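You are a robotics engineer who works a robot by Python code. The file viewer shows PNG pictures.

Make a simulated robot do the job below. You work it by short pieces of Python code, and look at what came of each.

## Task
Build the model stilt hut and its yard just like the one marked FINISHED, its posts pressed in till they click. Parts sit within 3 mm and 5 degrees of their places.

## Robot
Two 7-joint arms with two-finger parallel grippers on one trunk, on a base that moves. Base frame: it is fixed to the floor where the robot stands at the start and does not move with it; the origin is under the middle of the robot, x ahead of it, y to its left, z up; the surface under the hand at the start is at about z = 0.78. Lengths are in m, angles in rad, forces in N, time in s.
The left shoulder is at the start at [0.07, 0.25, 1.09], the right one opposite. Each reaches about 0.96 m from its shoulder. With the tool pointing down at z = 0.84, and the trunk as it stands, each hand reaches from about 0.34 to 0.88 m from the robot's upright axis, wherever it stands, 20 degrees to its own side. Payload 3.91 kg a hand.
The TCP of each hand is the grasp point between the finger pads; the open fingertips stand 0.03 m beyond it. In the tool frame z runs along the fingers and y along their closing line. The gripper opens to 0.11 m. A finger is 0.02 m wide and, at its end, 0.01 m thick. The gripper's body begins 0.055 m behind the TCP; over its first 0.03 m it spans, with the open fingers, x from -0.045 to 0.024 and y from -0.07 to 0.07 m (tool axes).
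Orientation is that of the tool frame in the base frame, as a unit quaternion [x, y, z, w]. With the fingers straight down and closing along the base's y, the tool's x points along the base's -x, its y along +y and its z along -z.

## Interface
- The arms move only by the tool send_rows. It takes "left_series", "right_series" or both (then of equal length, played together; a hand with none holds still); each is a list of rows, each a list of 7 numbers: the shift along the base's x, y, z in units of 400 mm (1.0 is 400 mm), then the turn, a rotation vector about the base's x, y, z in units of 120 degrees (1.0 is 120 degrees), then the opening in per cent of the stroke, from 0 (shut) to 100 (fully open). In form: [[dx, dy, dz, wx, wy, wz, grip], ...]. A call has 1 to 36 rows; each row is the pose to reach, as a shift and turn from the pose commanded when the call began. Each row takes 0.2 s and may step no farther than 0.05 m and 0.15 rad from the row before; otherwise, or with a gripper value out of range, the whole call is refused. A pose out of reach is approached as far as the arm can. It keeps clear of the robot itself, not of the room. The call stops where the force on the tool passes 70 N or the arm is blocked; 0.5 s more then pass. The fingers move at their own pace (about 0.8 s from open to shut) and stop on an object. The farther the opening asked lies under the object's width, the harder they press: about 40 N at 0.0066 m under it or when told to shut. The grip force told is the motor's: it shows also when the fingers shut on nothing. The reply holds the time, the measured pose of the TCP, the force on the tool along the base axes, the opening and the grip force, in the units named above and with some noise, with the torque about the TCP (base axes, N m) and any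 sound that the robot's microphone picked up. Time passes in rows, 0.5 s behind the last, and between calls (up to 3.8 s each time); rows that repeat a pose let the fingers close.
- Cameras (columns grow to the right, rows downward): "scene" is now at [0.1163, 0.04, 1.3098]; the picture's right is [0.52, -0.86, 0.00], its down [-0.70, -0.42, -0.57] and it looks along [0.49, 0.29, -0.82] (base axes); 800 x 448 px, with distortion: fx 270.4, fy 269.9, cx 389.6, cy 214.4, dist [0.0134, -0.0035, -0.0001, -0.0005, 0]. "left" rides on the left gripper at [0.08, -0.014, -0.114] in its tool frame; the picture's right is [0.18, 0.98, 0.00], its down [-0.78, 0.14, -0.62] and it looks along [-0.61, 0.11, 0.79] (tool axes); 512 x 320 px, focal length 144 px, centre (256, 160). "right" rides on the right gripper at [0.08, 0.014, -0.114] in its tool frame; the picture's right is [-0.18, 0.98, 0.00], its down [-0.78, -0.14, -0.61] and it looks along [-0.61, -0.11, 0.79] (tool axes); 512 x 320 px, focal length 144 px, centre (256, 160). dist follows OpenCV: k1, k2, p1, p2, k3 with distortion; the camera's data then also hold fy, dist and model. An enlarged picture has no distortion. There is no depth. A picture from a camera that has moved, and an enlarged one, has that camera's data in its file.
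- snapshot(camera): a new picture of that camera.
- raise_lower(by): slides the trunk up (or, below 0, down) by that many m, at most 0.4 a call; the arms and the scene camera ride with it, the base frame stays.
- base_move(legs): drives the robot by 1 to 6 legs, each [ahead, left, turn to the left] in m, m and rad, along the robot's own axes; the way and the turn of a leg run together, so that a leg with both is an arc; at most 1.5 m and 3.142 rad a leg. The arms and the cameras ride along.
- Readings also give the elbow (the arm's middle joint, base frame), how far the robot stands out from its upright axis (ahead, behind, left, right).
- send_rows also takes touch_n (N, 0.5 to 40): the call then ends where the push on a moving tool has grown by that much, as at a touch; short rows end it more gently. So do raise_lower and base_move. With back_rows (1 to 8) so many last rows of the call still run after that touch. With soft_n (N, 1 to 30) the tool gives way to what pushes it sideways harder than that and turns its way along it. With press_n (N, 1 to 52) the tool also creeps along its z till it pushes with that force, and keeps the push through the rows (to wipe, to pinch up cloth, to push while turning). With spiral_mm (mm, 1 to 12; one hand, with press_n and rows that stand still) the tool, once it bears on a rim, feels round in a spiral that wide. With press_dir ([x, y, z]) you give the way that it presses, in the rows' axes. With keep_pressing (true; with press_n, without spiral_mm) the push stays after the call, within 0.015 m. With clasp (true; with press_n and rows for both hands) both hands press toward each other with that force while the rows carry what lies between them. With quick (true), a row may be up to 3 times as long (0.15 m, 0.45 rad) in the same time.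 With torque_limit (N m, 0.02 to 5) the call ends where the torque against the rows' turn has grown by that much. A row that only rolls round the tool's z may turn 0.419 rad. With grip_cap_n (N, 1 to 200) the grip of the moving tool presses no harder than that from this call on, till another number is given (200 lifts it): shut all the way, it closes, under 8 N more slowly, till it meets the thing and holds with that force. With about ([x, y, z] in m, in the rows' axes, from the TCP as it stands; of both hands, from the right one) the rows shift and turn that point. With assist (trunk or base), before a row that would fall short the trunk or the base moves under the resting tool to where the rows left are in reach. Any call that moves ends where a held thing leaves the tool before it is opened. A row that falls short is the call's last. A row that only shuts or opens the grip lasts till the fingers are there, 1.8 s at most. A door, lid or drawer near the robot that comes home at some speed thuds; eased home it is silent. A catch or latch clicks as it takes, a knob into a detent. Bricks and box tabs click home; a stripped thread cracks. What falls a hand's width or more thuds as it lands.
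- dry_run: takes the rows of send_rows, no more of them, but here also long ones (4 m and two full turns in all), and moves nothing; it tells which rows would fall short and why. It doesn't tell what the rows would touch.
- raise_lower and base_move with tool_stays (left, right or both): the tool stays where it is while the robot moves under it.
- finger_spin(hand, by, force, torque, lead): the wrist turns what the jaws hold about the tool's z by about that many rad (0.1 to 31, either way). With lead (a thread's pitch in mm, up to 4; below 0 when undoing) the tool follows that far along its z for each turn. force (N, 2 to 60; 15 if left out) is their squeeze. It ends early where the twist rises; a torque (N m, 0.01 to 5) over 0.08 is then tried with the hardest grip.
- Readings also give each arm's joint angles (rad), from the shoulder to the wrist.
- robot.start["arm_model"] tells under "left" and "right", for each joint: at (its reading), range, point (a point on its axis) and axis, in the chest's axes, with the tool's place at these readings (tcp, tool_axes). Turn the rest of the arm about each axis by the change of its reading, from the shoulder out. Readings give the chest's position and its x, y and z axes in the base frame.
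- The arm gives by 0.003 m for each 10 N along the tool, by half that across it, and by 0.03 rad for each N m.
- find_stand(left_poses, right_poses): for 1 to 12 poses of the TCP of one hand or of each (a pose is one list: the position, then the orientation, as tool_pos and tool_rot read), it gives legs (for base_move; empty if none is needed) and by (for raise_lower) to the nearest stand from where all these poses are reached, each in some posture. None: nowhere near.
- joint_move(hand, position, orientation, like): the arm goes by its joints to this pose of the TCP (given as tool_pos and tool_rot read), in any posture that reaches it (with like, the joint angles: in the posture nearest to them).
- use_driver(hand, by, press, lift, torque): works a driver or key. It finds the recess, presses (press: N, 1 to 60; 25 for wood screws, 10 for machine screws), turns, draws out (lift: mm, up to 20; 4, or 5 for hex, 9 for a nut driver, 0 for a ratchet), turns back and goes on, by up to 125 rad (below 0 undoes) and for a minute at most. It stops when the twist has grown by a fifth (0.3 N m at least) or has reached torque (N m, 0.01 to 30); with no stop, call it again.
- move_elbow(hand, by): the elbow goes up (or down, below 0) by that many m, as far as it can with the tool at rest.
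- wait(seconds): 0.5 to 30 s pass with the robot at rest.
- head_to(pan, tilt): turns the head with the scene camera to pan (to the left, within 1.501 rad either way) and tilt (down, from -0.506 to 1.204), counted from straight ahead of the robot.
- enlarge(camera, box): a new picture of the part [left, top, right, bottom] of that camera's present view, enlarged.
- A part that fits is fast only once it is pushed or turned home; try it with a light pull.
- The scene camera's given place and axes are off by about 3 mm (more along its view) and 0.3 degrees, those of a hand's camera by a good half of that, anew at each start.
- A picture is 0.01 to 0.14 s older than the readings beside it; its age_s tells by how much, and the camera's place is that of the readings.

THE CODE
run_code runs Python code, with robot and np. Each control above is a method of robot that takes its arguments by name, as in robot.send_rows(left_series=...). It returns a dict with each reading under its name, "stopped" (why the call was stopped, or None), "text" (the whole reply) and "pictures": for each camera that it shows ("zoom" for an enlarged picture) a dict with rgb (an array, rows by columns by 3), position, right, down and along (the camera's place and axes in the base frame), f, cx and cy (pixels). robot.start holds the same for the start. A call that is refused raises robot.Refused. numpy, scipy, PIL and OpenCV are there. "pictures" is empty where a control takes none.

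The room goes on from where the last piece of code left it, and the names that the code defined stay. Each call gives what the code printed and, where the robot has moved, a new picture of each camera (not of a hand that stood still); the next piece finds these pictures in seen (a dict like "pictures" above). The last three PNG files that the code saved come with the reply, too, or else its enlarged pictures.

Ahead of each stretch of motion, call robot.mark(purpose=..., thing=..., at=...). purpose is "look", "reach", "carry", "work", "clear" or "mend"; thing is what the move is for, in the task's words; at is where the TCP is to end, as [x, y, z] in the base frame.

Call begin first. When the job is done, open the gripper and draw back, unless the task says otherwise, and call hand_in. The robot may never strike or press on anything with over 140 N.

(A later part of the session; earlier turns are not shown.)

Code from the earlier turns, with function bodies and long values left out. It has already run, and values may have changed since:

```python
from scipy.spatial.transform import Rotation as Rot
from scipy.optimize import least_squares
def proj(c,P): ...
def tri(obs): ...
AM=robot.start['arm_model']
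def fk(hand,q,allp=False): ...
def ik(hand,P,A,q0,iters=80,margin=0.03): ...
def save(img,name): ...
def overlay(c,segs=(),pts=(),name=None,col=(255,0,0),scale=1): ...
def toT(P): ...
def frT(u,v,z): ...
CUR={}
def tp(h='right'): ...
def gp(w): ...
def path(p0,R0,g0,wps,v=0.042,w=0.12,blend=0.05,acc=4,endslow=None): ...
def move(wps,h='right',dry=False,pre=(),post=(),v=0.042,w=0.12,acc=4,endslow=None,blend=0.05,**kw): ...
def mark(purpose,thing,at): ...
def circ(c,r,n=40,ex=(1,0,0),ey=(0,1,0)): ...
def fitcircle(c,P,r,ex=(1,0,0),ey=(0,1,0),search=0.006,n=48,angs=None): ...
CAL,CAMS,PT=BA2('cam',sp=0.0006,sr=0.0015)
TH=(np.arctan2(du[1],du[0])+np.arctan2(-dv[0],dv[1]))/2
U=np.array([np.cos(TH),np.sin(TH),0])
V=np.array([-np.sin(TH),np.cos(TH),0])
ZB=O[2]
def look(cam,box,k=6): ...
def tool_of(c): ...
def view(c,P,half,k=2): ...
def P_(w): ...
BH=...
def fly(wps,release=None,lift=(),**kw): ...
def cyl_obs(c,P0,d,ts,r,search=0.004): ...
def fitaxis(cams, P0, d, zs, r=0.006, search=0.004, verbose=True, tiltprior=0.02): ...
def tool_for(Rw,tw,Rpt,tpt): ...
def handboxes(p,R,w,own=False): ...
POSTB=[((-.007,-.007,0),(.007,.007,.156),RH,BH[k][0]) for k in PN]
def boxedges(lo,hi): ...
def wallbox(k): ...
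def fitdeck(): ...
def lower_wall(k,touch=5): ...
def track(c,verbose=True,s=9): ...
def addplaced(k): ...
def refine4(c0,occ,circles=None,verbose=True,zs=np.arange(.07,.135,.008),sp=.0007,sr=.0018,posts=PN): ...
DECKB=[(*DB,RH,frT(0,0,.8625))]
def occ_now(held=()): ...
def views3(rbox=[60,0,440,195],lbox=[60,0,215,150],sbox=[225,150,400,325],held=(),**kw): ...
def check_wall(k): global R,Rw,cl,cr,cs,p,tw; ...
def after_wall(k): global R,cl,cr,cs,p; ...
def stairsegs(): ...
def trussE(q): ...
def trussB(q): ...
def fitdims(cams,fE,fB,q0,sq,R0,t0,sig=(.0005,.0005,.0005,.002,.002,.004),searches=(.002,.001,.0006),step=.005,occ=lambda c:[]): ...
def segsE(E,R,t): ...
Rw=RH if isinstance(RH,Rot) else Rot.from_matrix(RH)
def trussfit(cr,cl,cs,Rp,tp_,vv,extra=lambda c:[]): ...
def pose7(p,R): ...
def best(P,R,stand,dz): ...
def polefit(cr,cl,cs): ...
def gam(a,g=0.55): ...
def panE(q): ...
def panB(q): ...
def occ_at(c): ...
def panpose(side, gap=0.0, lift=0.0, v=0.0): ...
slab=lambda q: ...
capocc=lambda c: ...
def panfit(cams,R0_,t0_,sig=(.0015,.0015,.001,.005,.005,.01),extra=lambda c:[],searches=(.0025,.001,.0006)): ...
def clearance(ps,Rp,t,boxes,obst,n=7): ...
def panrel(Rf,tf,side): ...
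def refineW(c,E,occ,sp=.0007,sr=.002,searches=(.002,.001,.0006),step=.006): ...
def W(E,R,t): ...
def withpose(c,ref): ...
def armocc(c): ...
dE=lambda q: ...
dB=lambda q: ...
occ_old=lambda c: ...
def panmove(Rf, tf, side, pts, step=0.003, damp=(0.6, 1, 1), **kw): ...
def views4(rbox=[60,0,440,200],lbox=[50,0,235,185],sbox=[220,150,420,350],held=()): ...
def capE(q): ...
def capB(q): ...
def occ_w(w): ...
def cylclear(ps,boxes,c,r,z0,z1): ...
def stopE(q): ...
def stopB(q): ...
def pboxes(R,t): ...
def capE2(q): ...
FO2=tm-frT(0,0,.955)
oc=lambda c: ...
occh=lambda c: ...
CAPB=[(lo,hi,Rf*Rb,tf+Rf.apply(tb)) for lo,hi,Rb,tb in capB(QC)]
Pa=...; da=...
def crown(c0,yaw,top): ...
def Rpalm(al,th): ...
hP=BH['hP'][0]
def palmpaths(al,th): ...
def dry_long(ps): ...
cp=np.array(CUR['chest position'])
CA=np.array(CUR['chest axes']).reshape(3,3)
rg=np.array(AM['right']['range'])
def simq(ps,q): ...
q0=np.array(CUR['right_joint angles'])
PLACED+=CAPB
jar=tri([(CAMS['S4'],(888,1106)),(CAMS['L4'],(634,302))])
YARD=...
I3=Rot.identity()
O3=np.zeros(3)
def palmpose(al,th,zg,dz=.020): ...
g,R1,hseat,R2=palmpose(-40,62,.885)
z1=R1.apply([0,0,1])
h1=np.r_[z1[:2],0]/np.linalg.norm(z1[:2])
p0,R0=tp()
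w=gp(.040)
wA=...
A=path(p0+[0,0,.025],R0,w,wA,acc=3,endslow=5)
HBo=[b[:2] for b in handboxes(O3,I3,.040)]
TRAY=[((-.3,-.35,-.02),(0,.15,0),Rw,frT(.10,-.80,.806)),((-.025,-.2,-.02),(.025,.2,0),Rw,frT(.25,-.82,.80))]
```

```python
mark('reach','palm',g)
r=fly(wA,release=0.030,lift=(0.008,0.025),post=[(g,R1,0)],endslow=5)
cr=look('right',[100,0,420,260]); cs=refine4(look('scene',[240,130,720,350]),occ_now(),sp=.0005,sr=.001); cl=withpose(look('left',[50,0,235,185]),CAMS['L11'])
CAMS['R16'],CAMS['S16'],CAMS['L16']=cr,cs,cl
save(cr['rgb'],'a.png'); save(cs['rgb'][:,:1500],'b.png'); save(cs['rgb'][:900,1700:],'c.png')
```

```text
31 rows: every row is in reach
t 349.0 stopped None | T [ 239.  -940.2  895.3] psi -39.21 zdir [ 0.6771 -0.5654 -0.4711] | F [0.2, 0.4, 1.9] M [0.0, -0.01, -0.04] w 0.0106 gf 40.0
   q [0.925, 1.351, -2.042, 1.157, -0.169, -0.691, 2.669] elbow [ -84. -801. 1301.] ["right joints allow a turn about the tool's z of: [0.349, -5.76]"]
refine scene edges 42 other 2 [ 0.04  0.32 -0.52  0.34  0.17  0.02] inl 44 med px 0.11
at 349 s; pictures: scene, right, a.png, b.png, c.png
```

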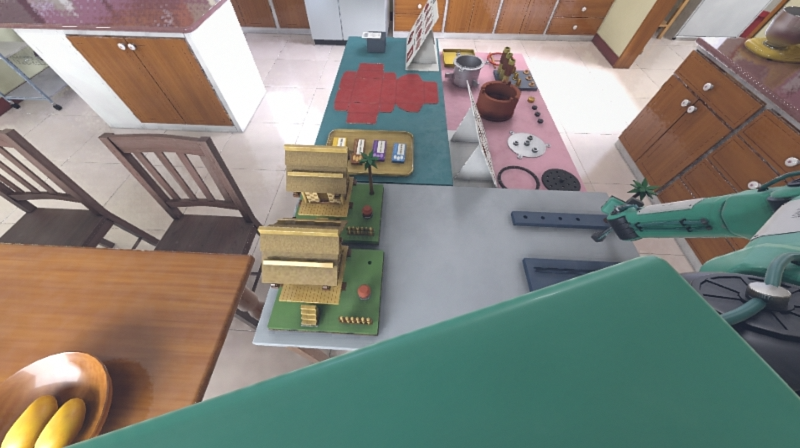

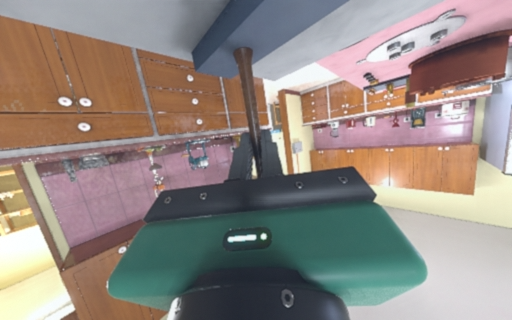

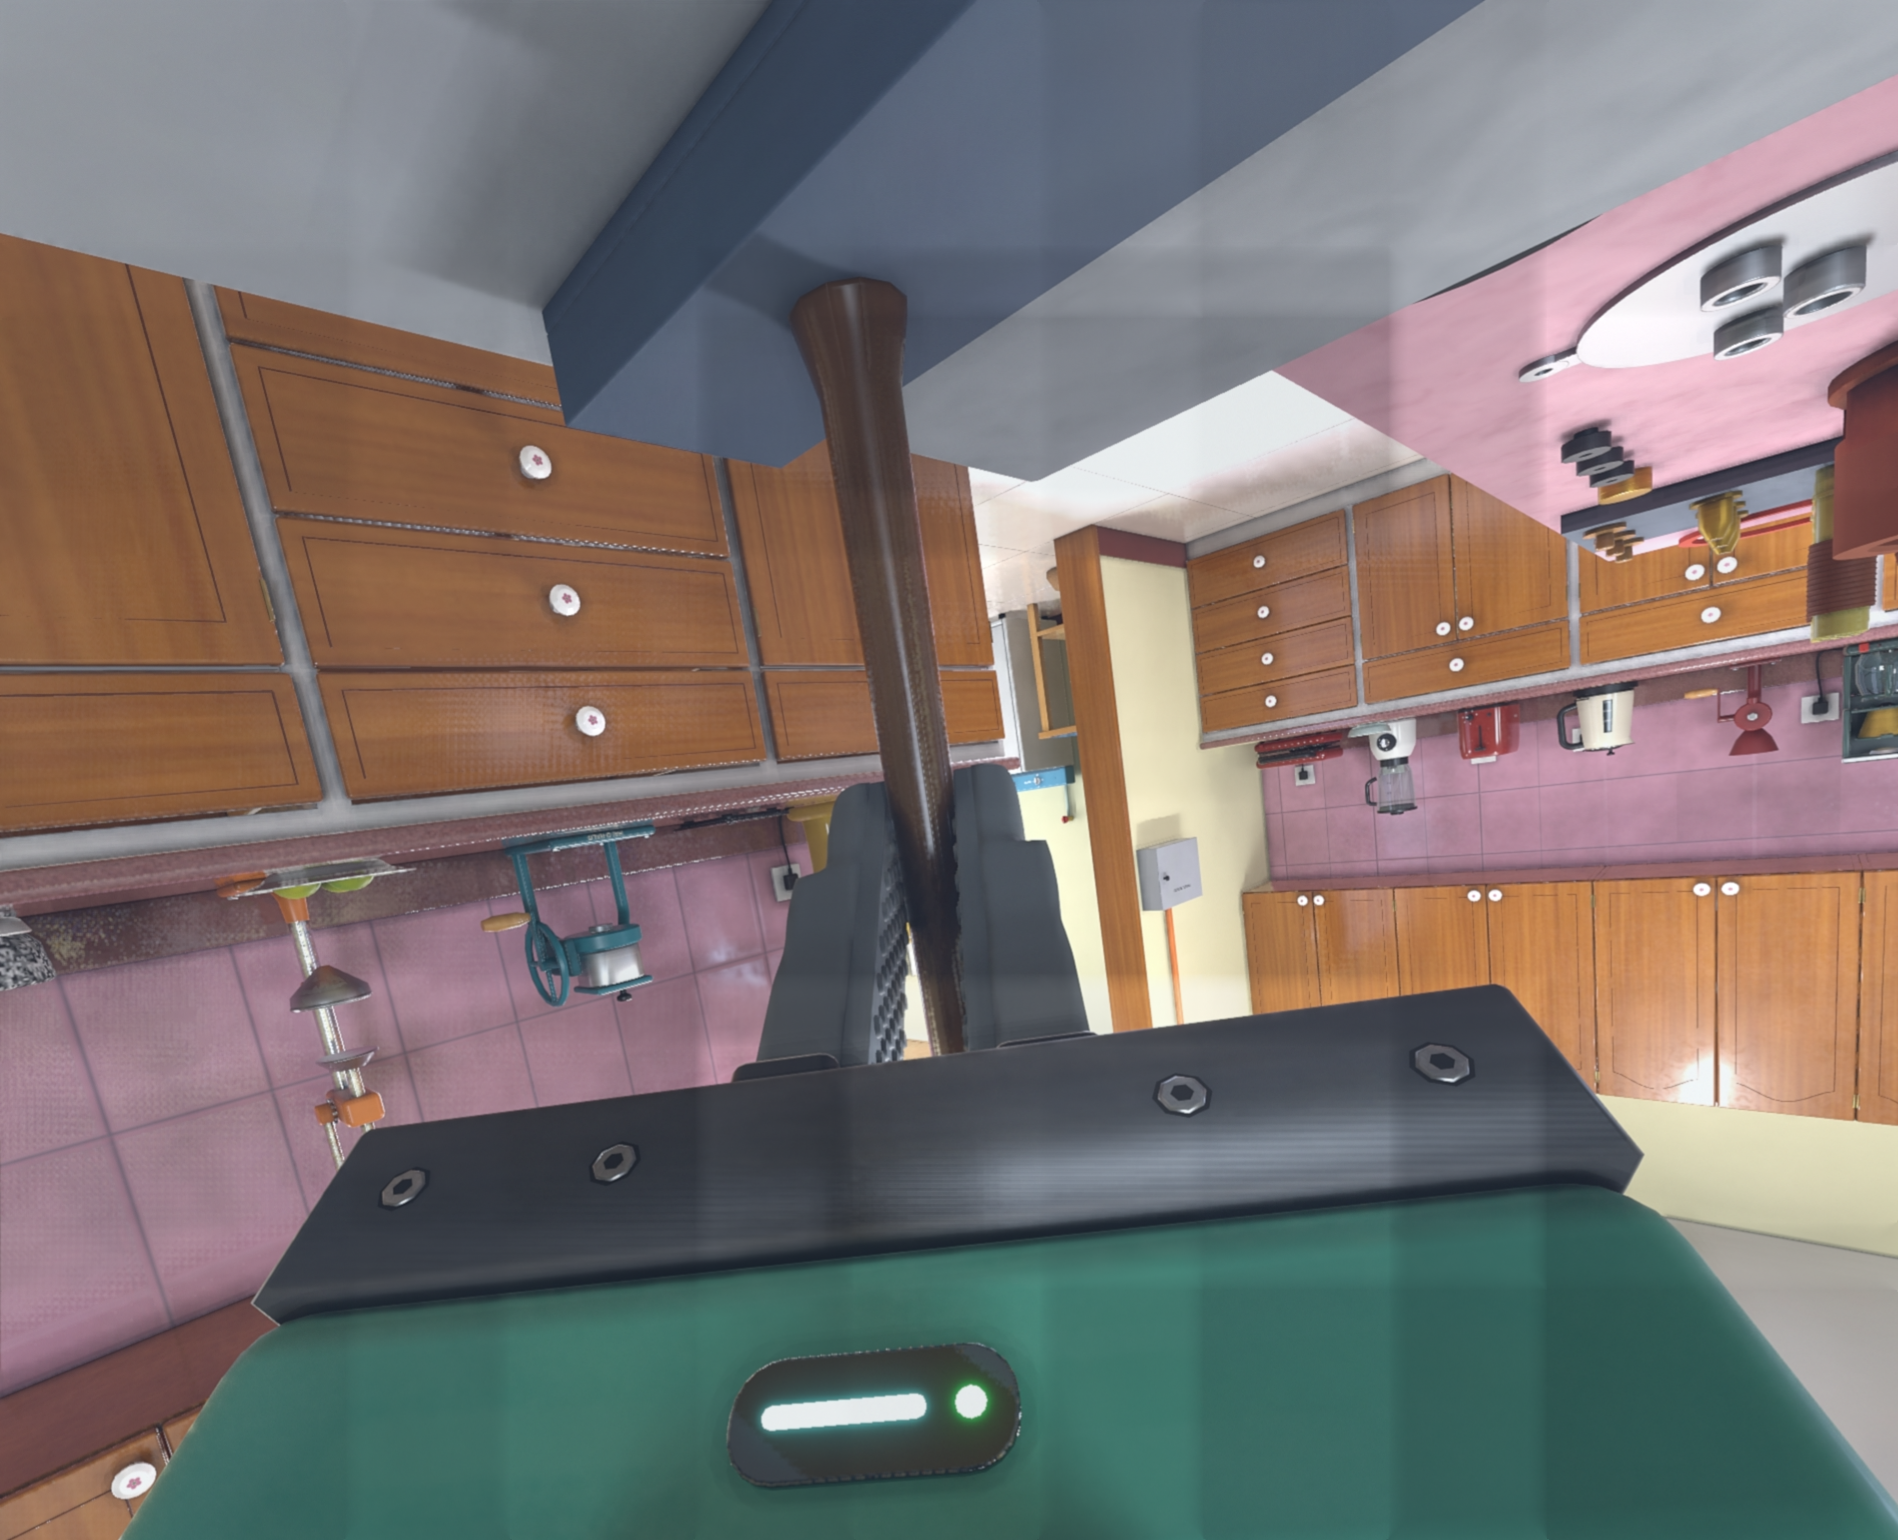

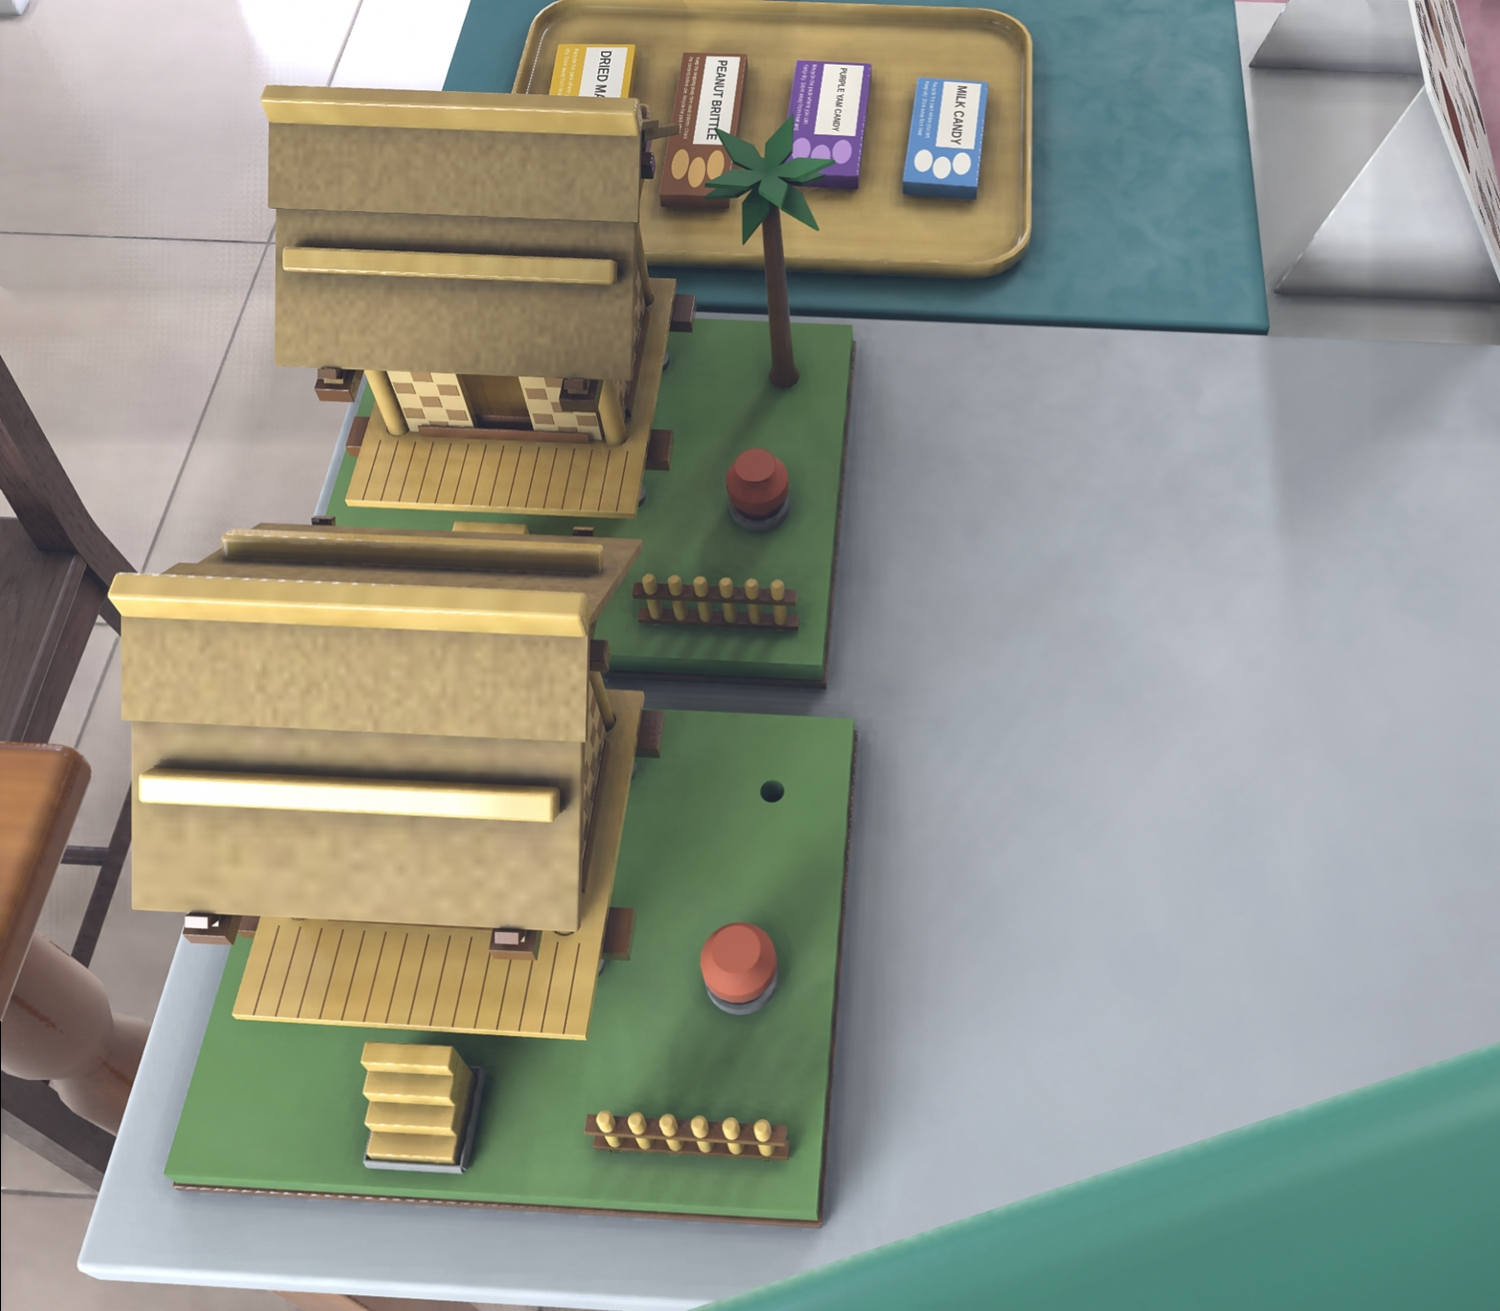

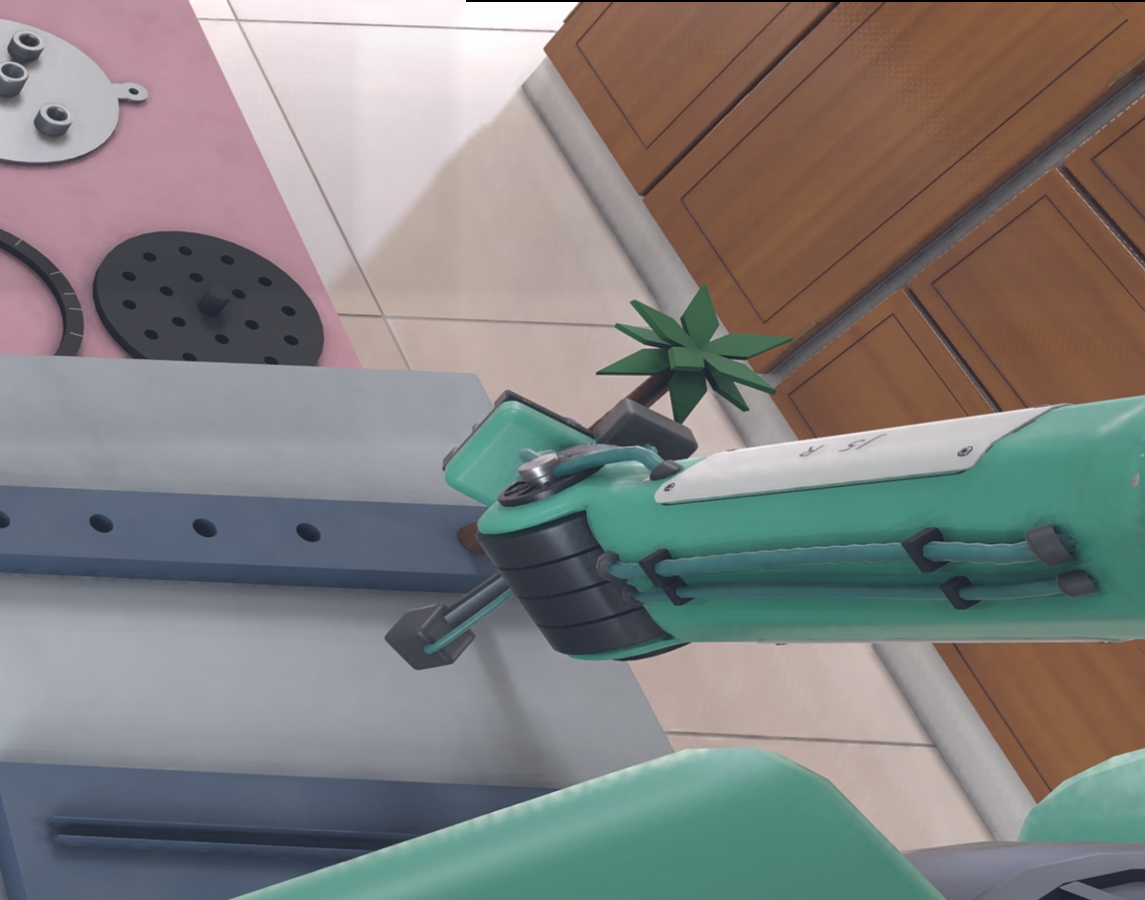

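```python
pt,Rt_=tool_of(cr)
Pa2,da2=fitaxis([cr],Pa,da,np.arange(.82,.87,.003),r=.006,search=.003,tiltprior=.01)
foot=Pa2+da2*(.800-Pa2[2]); ax=da2/np.linalg.norm(da2)
Rpal=Rot.align_vectors([ax],[[0,0,1]])[0]
PAp=Rt_.inv()*Rpal; PAt=Rt_.inv().apply(foot-pt); print('foot in tool',(PAt*1e3).round(1),'axis',Rt_.inv().apply(ax).round(4))
ph,Rh=tool_for(Rot.from_euler('z',73,degrees=True),np.r_[hP[:2],ZB+.029],PAp,PAt); print(P_(ph))
p0,R0=tp(); half=Rot.from_rotvec((Rh*R0.inv()).as_rotvec()*.65)*R0
wB=[(p0+ax*.065,R0,0,.025),(frT(.06,-.42,.965),half,0,.15),(ph+[0,0,.022]-0.02*V,Rh,0,.04),(ph,Rh,0)]
pre=[(p0+ax*.006,R0,0),(p0+ax*.018,R0,0)]
B=path(p0+ax*.018,R0,0,wB,acc=3,endslow=5)
print([tuple(round(float(x)) for x in P_(p[0])) for p in B])
PALMB=[((-.027,-.027,.146),(.027,.027,.185)),((-.038,-.005,.146),(.038,.005,.185)),((-.005,-.038,.146),(.005,.038,.185)),((-.006,-.006,-.02),(.006,.006,.16))]
print('hand-hut',clearance(B,I3,O3,HBo,PLACED+YARD)); print('palm-hut',clearance(B,PAp,PAt,PALMB,PLACED+YARD+TRAY))
move(wB,pre=pre,dry=True,acc=3,endslow=5);
```

```text
axis at [ 251.39 -951.11  860.  ] lean(u,v) mrad [ 21.7 -17.7] [(17, 0.0, 0.03)]
foot in tool [77.4  0.2 57.8] axis [-0.895  -0.0052 -0.4461]
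(np.float64(30.4), np.float64(-154.2), np.float64(928.9))
[(240, -941, 927), (239, -936, 953), (226, -900, 961), (212, -861, 961), (199, -822, 961), (186, -783, 962), (172, -744, 962), (159, -705, 962), (145, -666, 963), (132, -628, 963), (118, -589, 964), (105, -550, 964), (92, -511, 964), (80, -472, 964), (70, -432, 963), (61, -392, 962), (53, -351, 961), (47, -311, 959), (42, -270, 956), (37, -229, 954), (33, -197, 952), (31, -174, 944), (30, -160, 935), (30, -154, 929)]
hand-hut [604, 610, 583, 553, 525, 497, 469, 442, 416, 390, 362, 333, 304, 276, 246, 211, 180, 153, 130, 97, 70, 53, 42, 39]
palm-hut [11, 38, 45, 45, 46, 50, 57, 65, 67, 61, 73, 102, 138, 176, 216, 200, 159, 118, 79, 44, 32, 24, 15, 9]
26 rows: every row is in reach
at 349 s; pictures: scene
```

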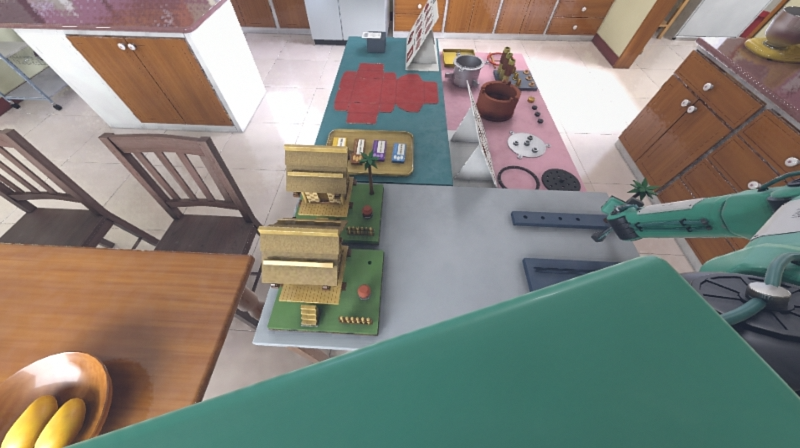

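```python
mark('carry','palm',ph)
r=move(wB,pre=pre,acc=3,endslow=5)
HELD=[(b[0],b[1],PAp,PAt) for b in PALMB]
o=occ_now(HELD); oc=lambda c:o(c)+armocc(c)
cr0=look('right',[60,0,460,200]); cs=refine4(look('scene',[240,150,440,350]),oc,sp=.0005,sr=.001); cl=withpose(look('left',[50,0,235,185]),CAMS['L11'])
cr=refine4(cr0,oc)
save(cr['rgb'][:,300:2200],'a.png'); save(cs['rgb'],'b.png'); save(cl['rgb'],'c.png')
```

```text
t 354.5 stopped None | T [  31.3 -153.6  929.2] psi 33.92 zdir [ 0.7498  0.486  -0.449 ] | F [-0.4, 0.0, -1.8] M [-0.01, -0.01, 0.01] w 0.011 gf 40.0
   q [0.974, 0.55, -2.021, 2.002, -0.428, -1.365, 1.885] elbow [  47. -544. 1167.] ["right joints allow a turn about the tool's z of: [2.967, -5.411]"]
refine scene edges 18 other 0 [ 0.01  0.32 -0.44  0.32  0.16  0.08] inl 18 med px 0.1
refine right edges 19 other 11 [-0.46  0.01  0.29  0.36 -0.3   1.23] inl 24 med px 0.34
at 355 s; pictures: scene, right, a.png, b.png, c.png
```

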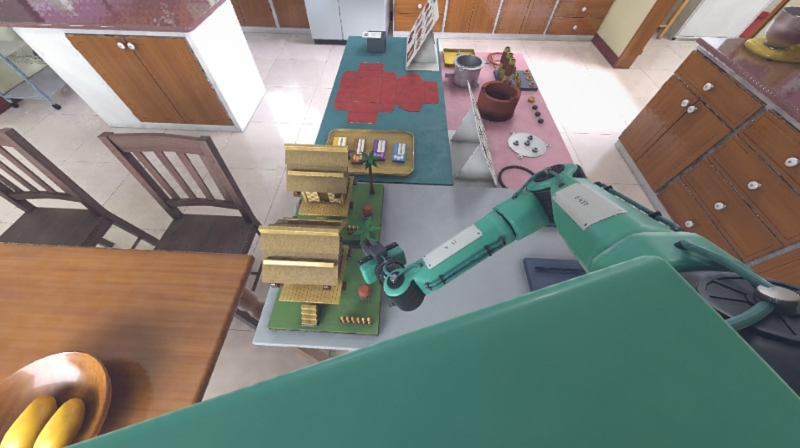

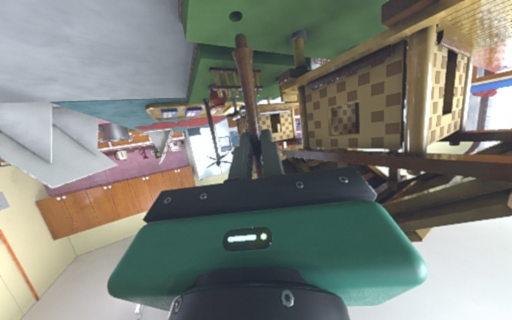

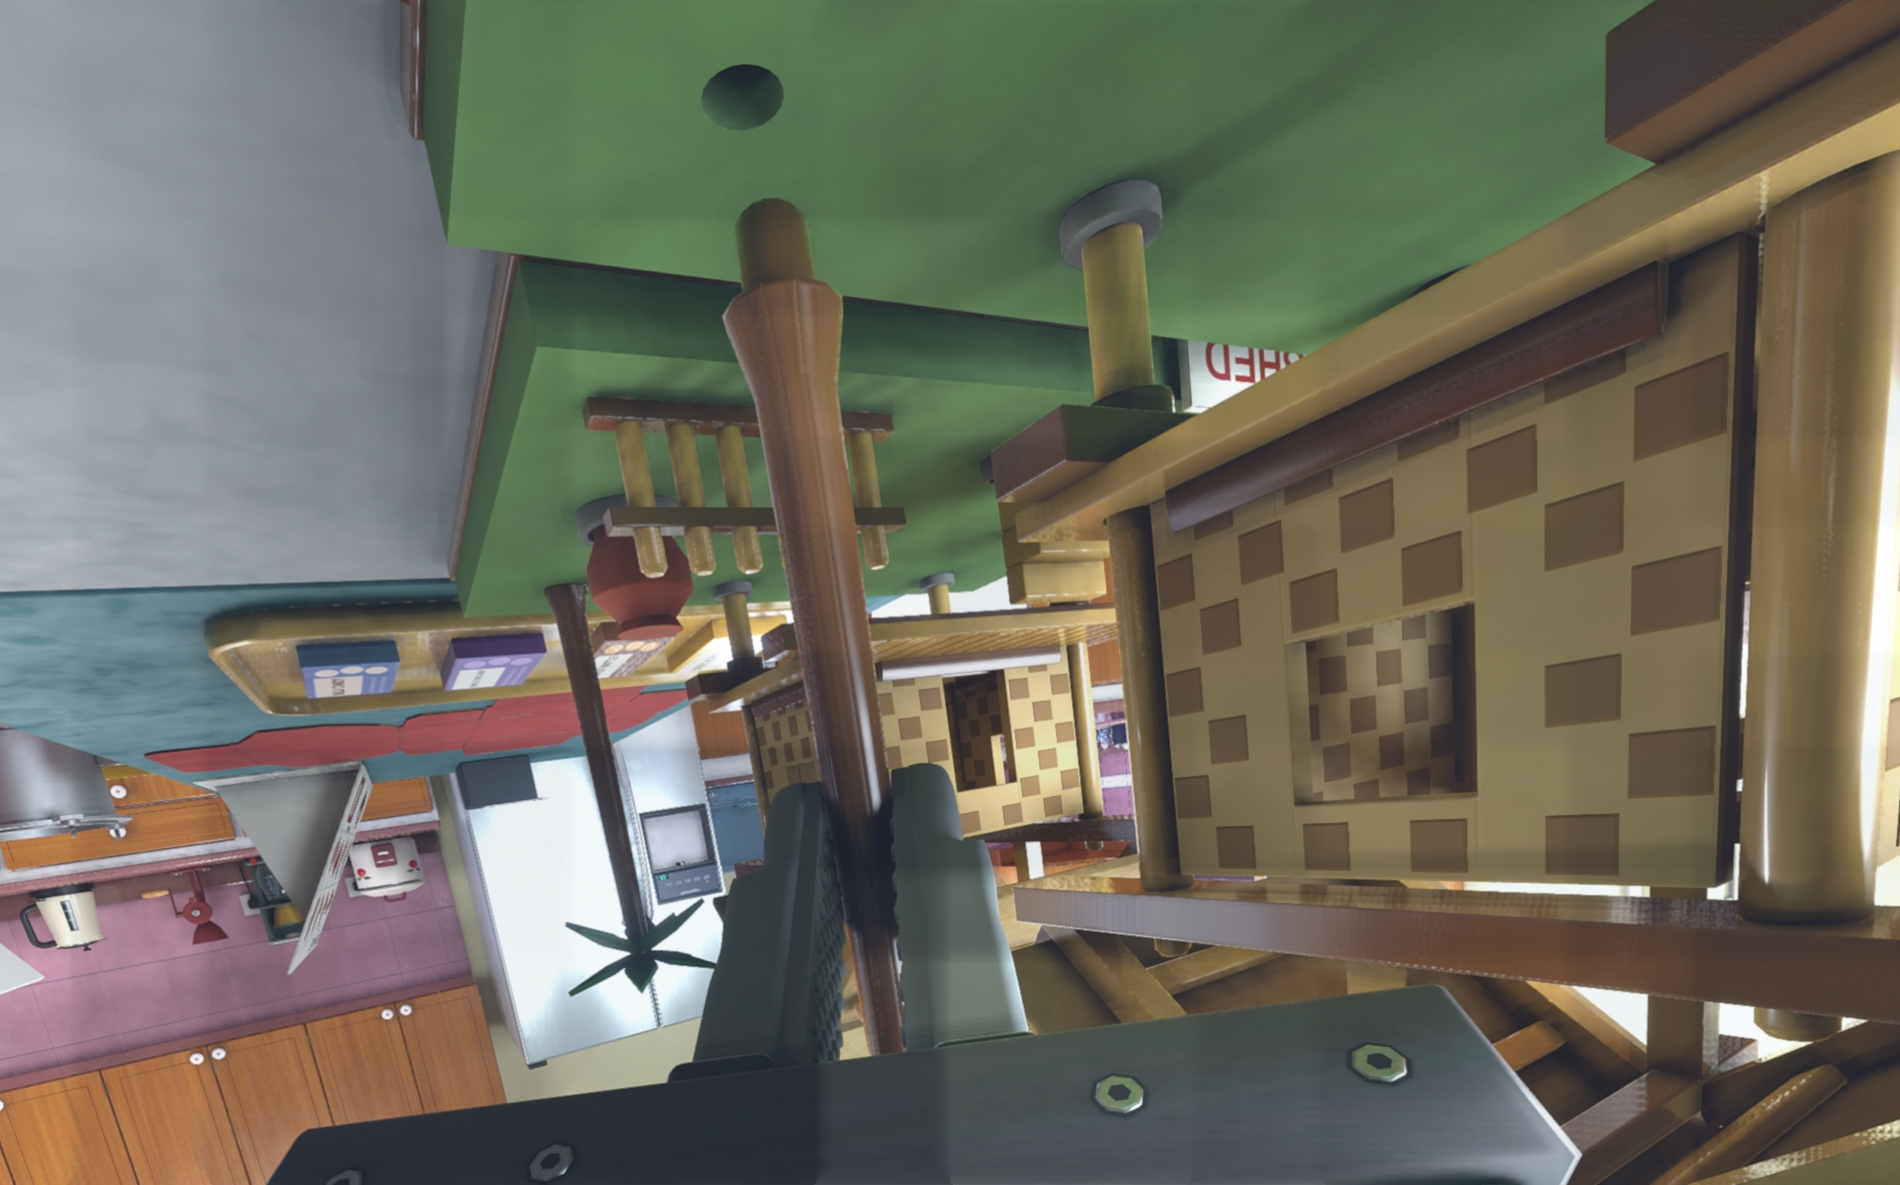

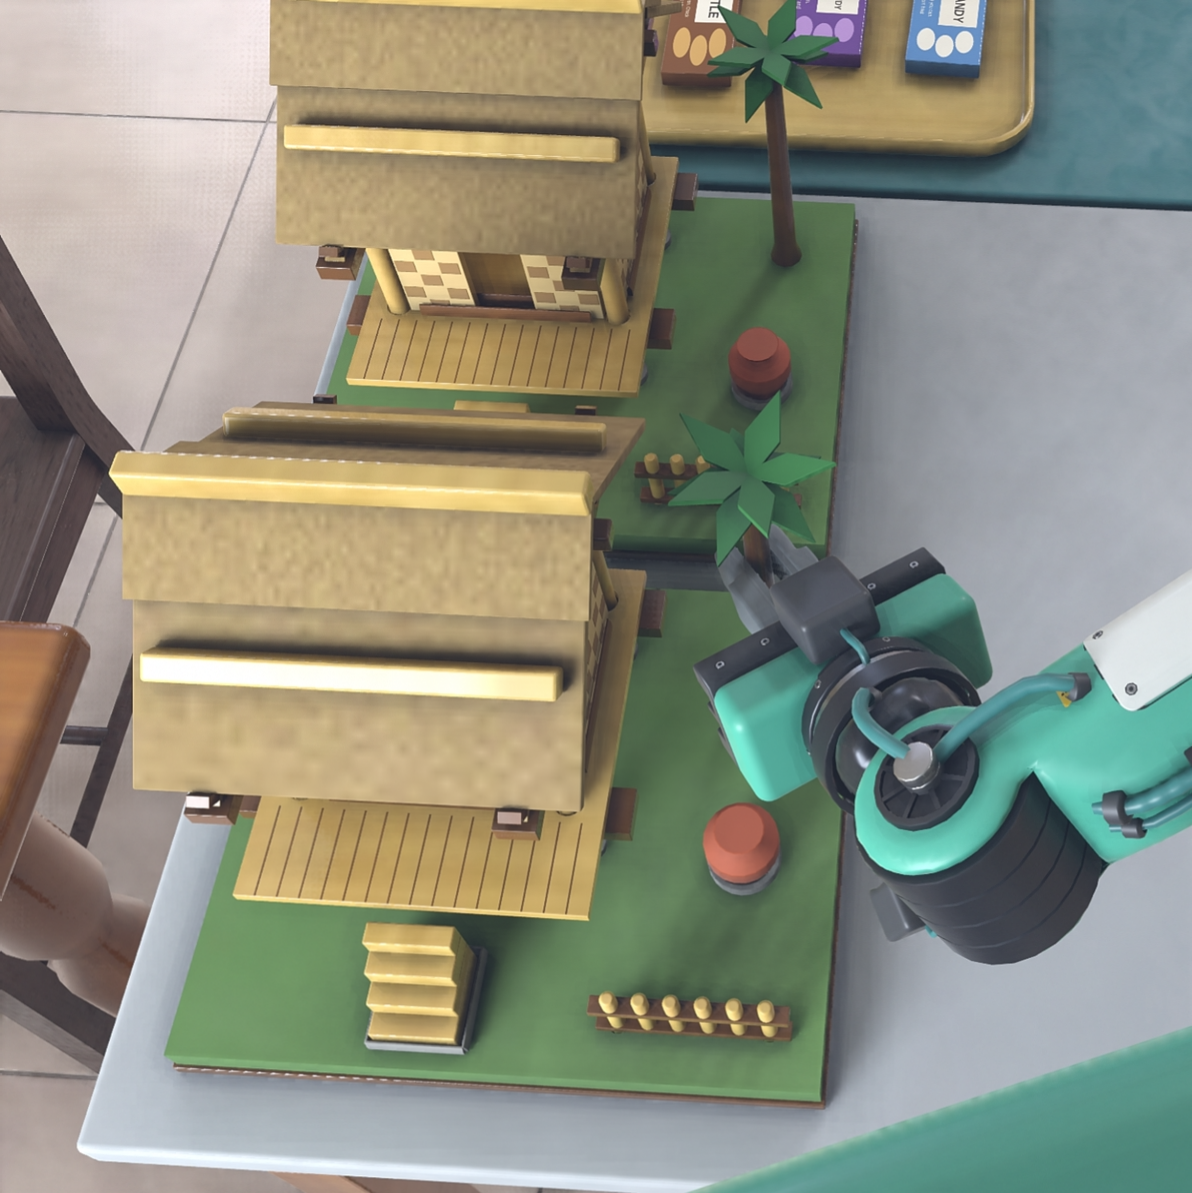

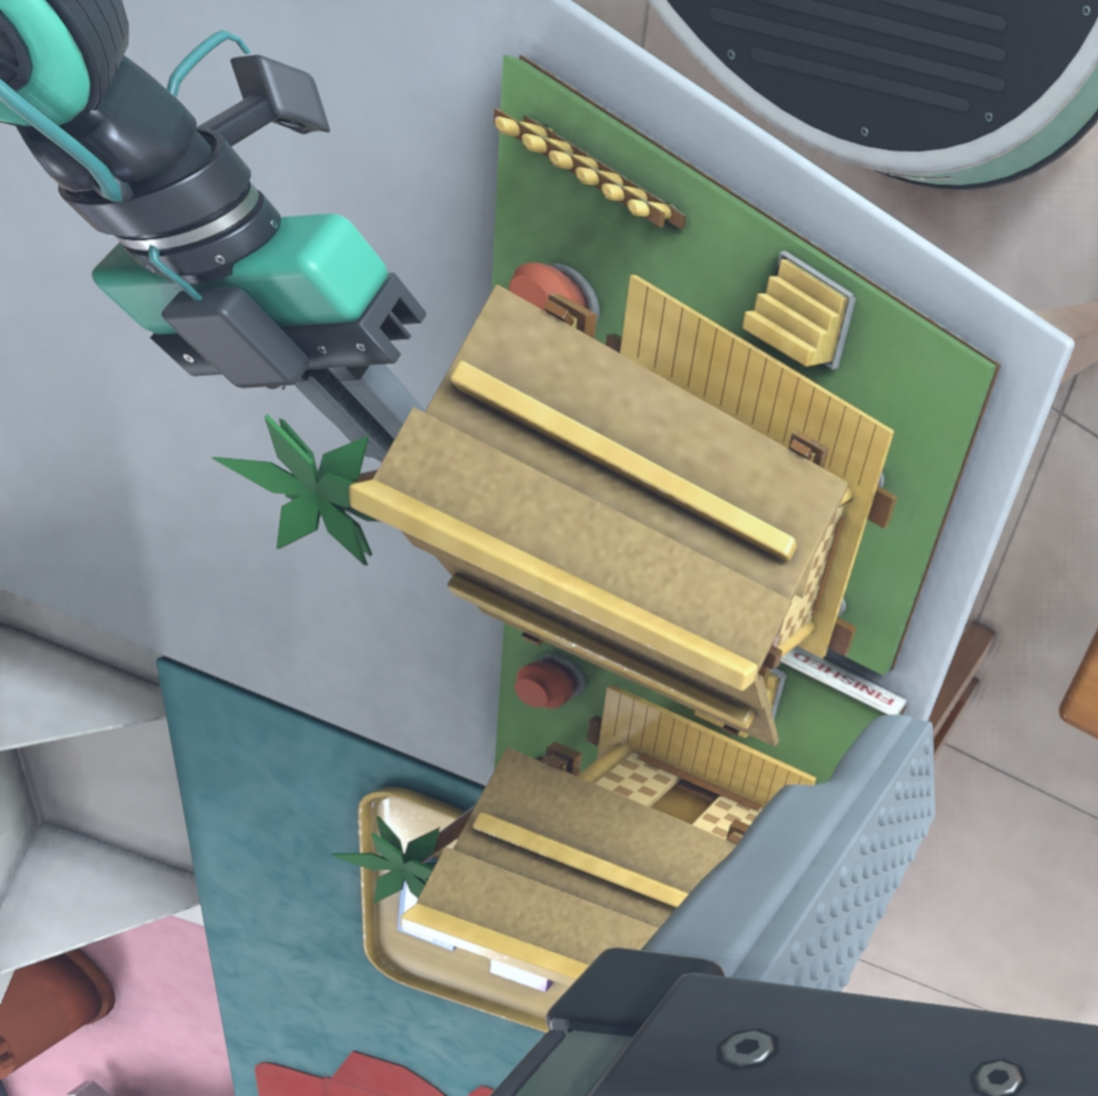

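```python
CAMS['R17'],CAMS['S17'],CAMS['L17']=cr,cs,cl
print('hole seen',[None if f is None else ((toT(f[0])*1e3).round(2),round(f[1]*1e3,2),round(f[2]*1e3,3)) for f in[fitcircle(c,hP,.0063,search=.003) for c in(cr0,cr)]])
pt,Rt_=tool_of(cr); foot=pt+Rt_.apply(PAt); ax=(Rt_*PAp).apply([0,0,1]); print('predicted foot',(toT(foot)*1e3).round(2),'lean',np.array([ax@U,ax@V]).round(4))
Pq,dq=fitaxis([cr],foot,ax,np.r_[np.arange(-.013,-.003,.0015),np.arange(.02,.07,.004)]+foot[2],r=.0058,search=.002,tiltprior=.01)
print([(round(o_[0][2],4),round(o_[3]*1e3,2)) for o_ in cyl_obs(cr,Pq,dq,np.arange(-.016,.0,.002),.0058,.0015)])
def palmS(f,a):
    return [circ(f,.0085),circ(f-a*.015,.0058),circ(f-a*.018,.0045),[f-a*.02,f+a*.17]]
a=overlay(view(cr,hP+[0,0,.018],.03,800),palmS(Pq,dq)+[circ(hP,.0063)])
p16,R16=tool_of(CAMS['R16']); f16=p16+R16.apply(PAt)
b=overlay(view(CAMS['R16'],f16,.03,800),palmS(f16,da2))
save(np.hstack([a,b]),'a.png')
top=Pq+dq*.182
def tips(c0,yaw): return [c0+.0385*np.array([np.cos(TH+np.radians(yaw+72*i)),np.sin(TH+np.radians(yaw+72*i)),0]) for i in range(5)]
Ptop=np.r_[hP[:2],ZB+.182]+FO2
save(np.vstack([np.hstack([overlay(view(c,top,.05,700),pts=tips(top,-18)+[top-[0,0,.016]]) for c in(cs,cl)]),np.hstack([overlay(view(c,Ptop,.05,700),pts=tips(Ptop,-18)+[Ptop-[0,0,.016]]) for c in(cs,cl)])]),'b.png')
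```

```text
hole seen [(array([  45.02, -145.54,  804.84]), np.float64(6.3), np.float64(0.024)), (array([  44.99, -145.  ,  804.84]), np.float64(6.33), np.float64(0.026))]
predicted foot [  44.58 -143.92  834.72] lean [0.0008 0.0017]
axis at [  44.6  -143.94  834.72] lean(u,v) mrad [0.5 2.3] [(18, -0.02, 0.09)]
[(np.float64(0.8187), np.float64(11.82)), (np.float64(0.8207), np.float64(11.08)), (np.float64(0.8227), np.float64(10.93)), (np.float64(0.8247), np.float64(11.11)), (np.float64(0.8267), np.float64(11.19)), (np.float64(0.8287), np.float64(11.24)), (np.float64(0.8307), np.float64(11.76)), (np.float64(0.8327), np.float64(12.02))]
at 355 s; pictures: a.png, b.png
```

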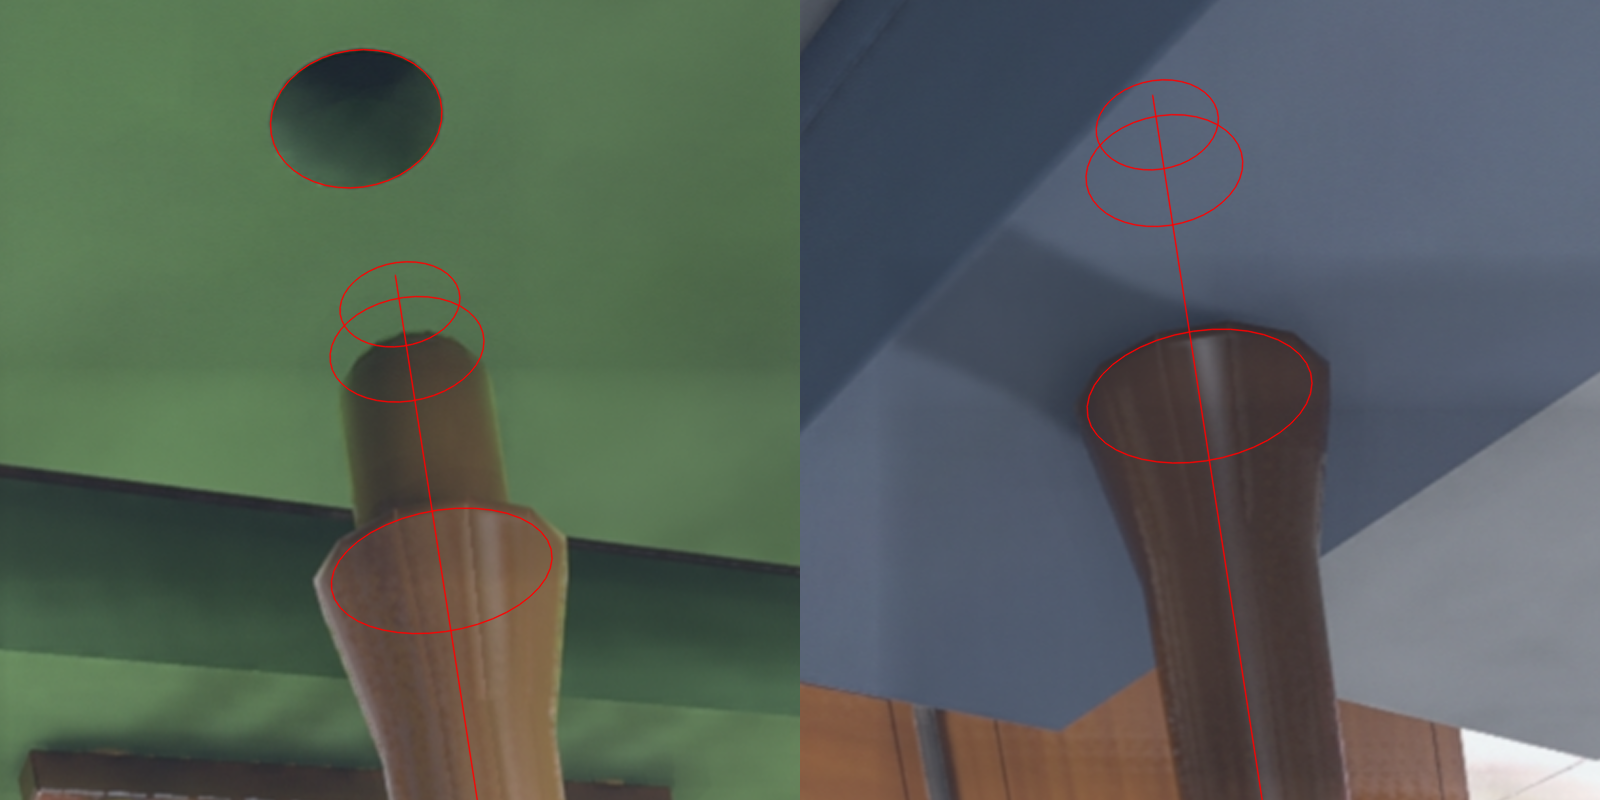

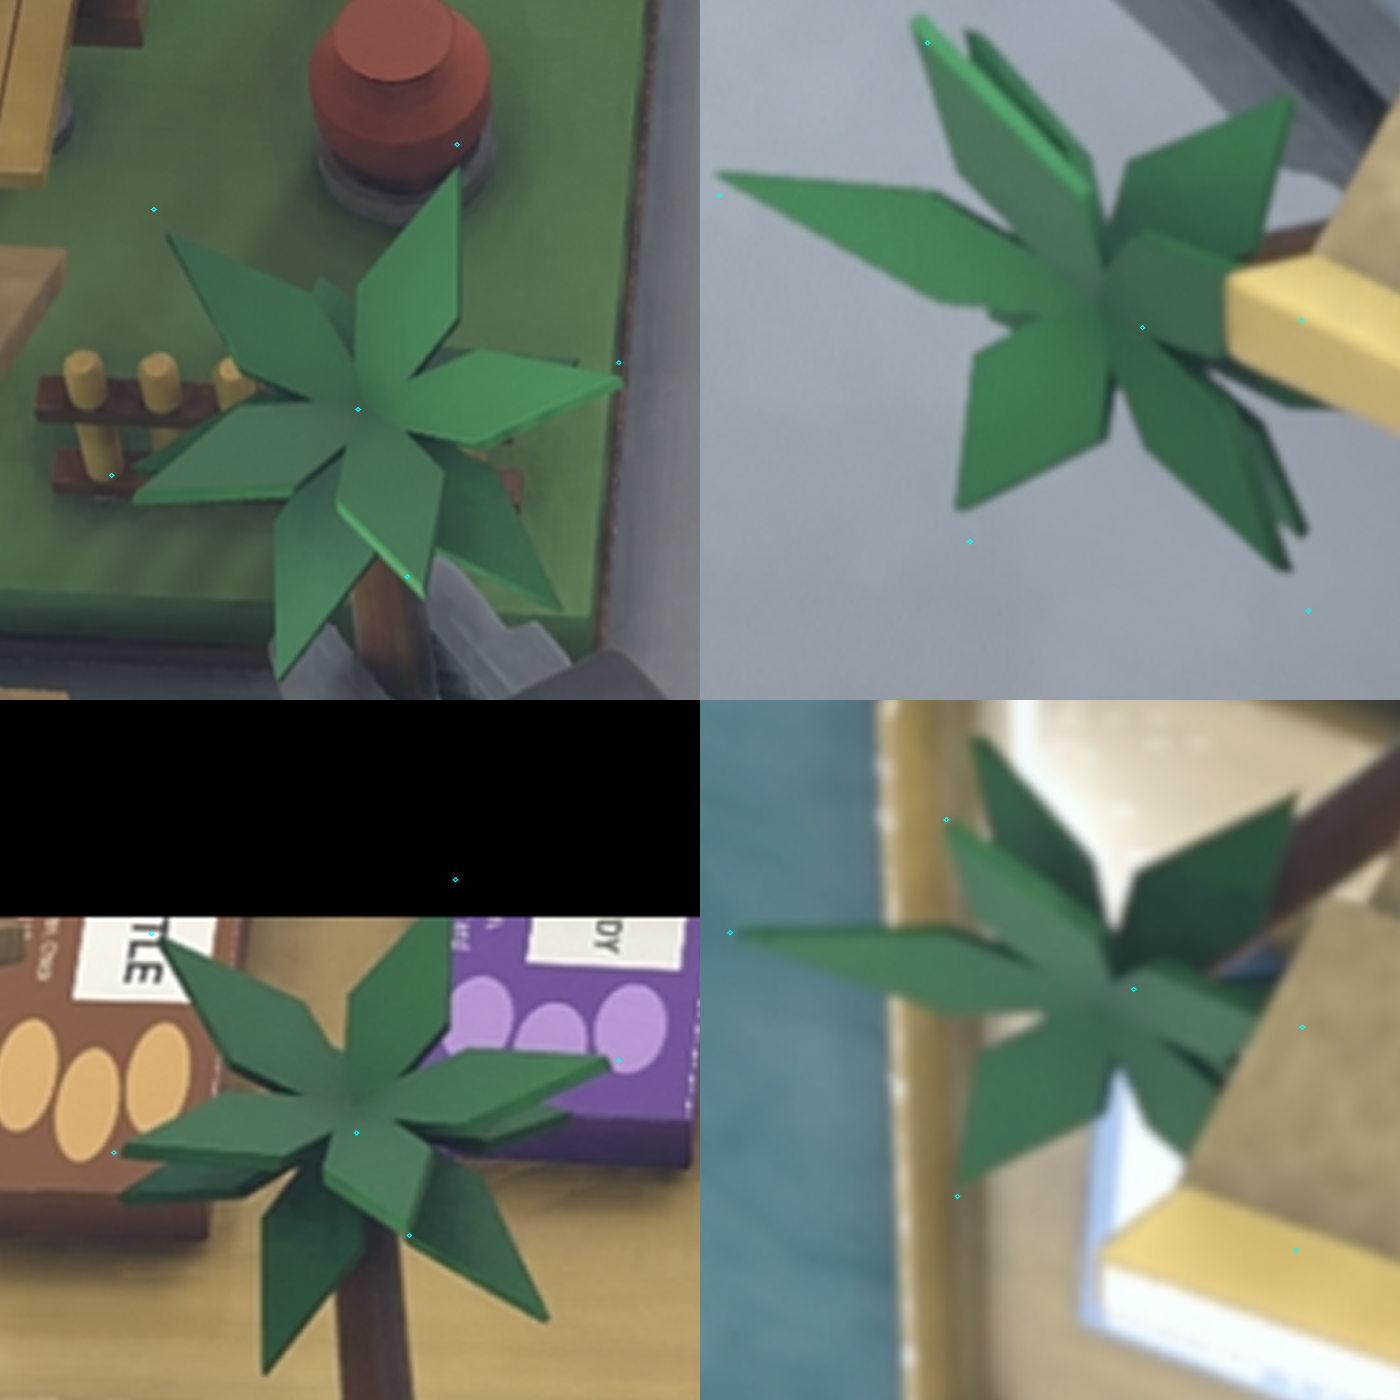

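```python
vs,vl=view(cs,top,.05,700),view(cl,top,.05,700); ws,wl=view(cs,Ptop,.05,700),view(cl,Ptop,.05,700)
# upper tips k=0..4 (azimuth -18+72k)
obs=[(vs,0,(459,168)),(vs,1,(166,234)),(vs,2,(134,501)),(vs,3,(425,597)),(vs,4,(623,382)),(vl,0,(258,511)),(vl,1,(588,572)),(vl,3,(217,14)),(vl,4,(17,174))]
obsF=[(ws,1,(157,236)),(ws,2,(123,449)),(ws,3,(409,535)),(ws,4,(612,362)),(wl,0,(258,488)),(wl,3,(246,120)),(wl,4,(33,232))]
def fitcrown(obs,c0,freetilt=True):
    def res(x):
        Rr=Rot.from_rotvec(x[4]*U+x[5]*V); r=[]
        for c,k,uv in obs:
            a=TH+np.radians(-18+72*k)+x[3]; r+=list(proj(c,c0+x[:3]+Rr.apply([x[6]*np.cos(a),x[6]*np.sin(a),0]))-np.array(uv))
        return np.r_[r,x[4:6]/(.03 if freetilt else .001)*2]
    so=least_squares(res,[0,0,0,0,0,0,.038],x_scale=.001); x=so.x
    print('centre',(toT(c0+x[:3])*1e3).round(2),'yaw',round(np.degrees(x[3]),1),'rot',x[4:6].round(3),'r',round(x[6]*1e3,1),'rms',np.sqrt(np.mean(so.fun**2)).round(1)); return c0+x[:3]
cF_=fitcrown(obsF,Ptop,False); print(' nominal',P_(Ptop))
cN=fitcrown(obs,top); print(' predicted',P_(top))
# what the pick picture says of the lean then
c16=CAMS['S16']; t16=f16+da2*.182
save(overlay(view(c16,t16,.05,700),pts=tips(t16,-19.5)),'a.png')
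L=cN-Pq; print('lean u,v',np.array([L@U,L@V])/L[2],'length',L[2])
```

```text
centre [ 326.44 -125.29  986.93] yaw -0.1 rot [ 0. -0.] r 37.5 rms 1.6
 nominal (np.float64(327.1), np.float64(-125.0), np.float64(986.7))
centre [  41.24 -145.51 1016.08] yaw 1.3 rot [ 0.011 -0.031] r 37.3 rms 1.0
 predicted (np.float64(44.7), np.float64(-143.5), np.float64(1016.7))
lean u,v [-0.0185 -0.0086] length 0.18135925339090508
at 355 s; pictures: a.png
```

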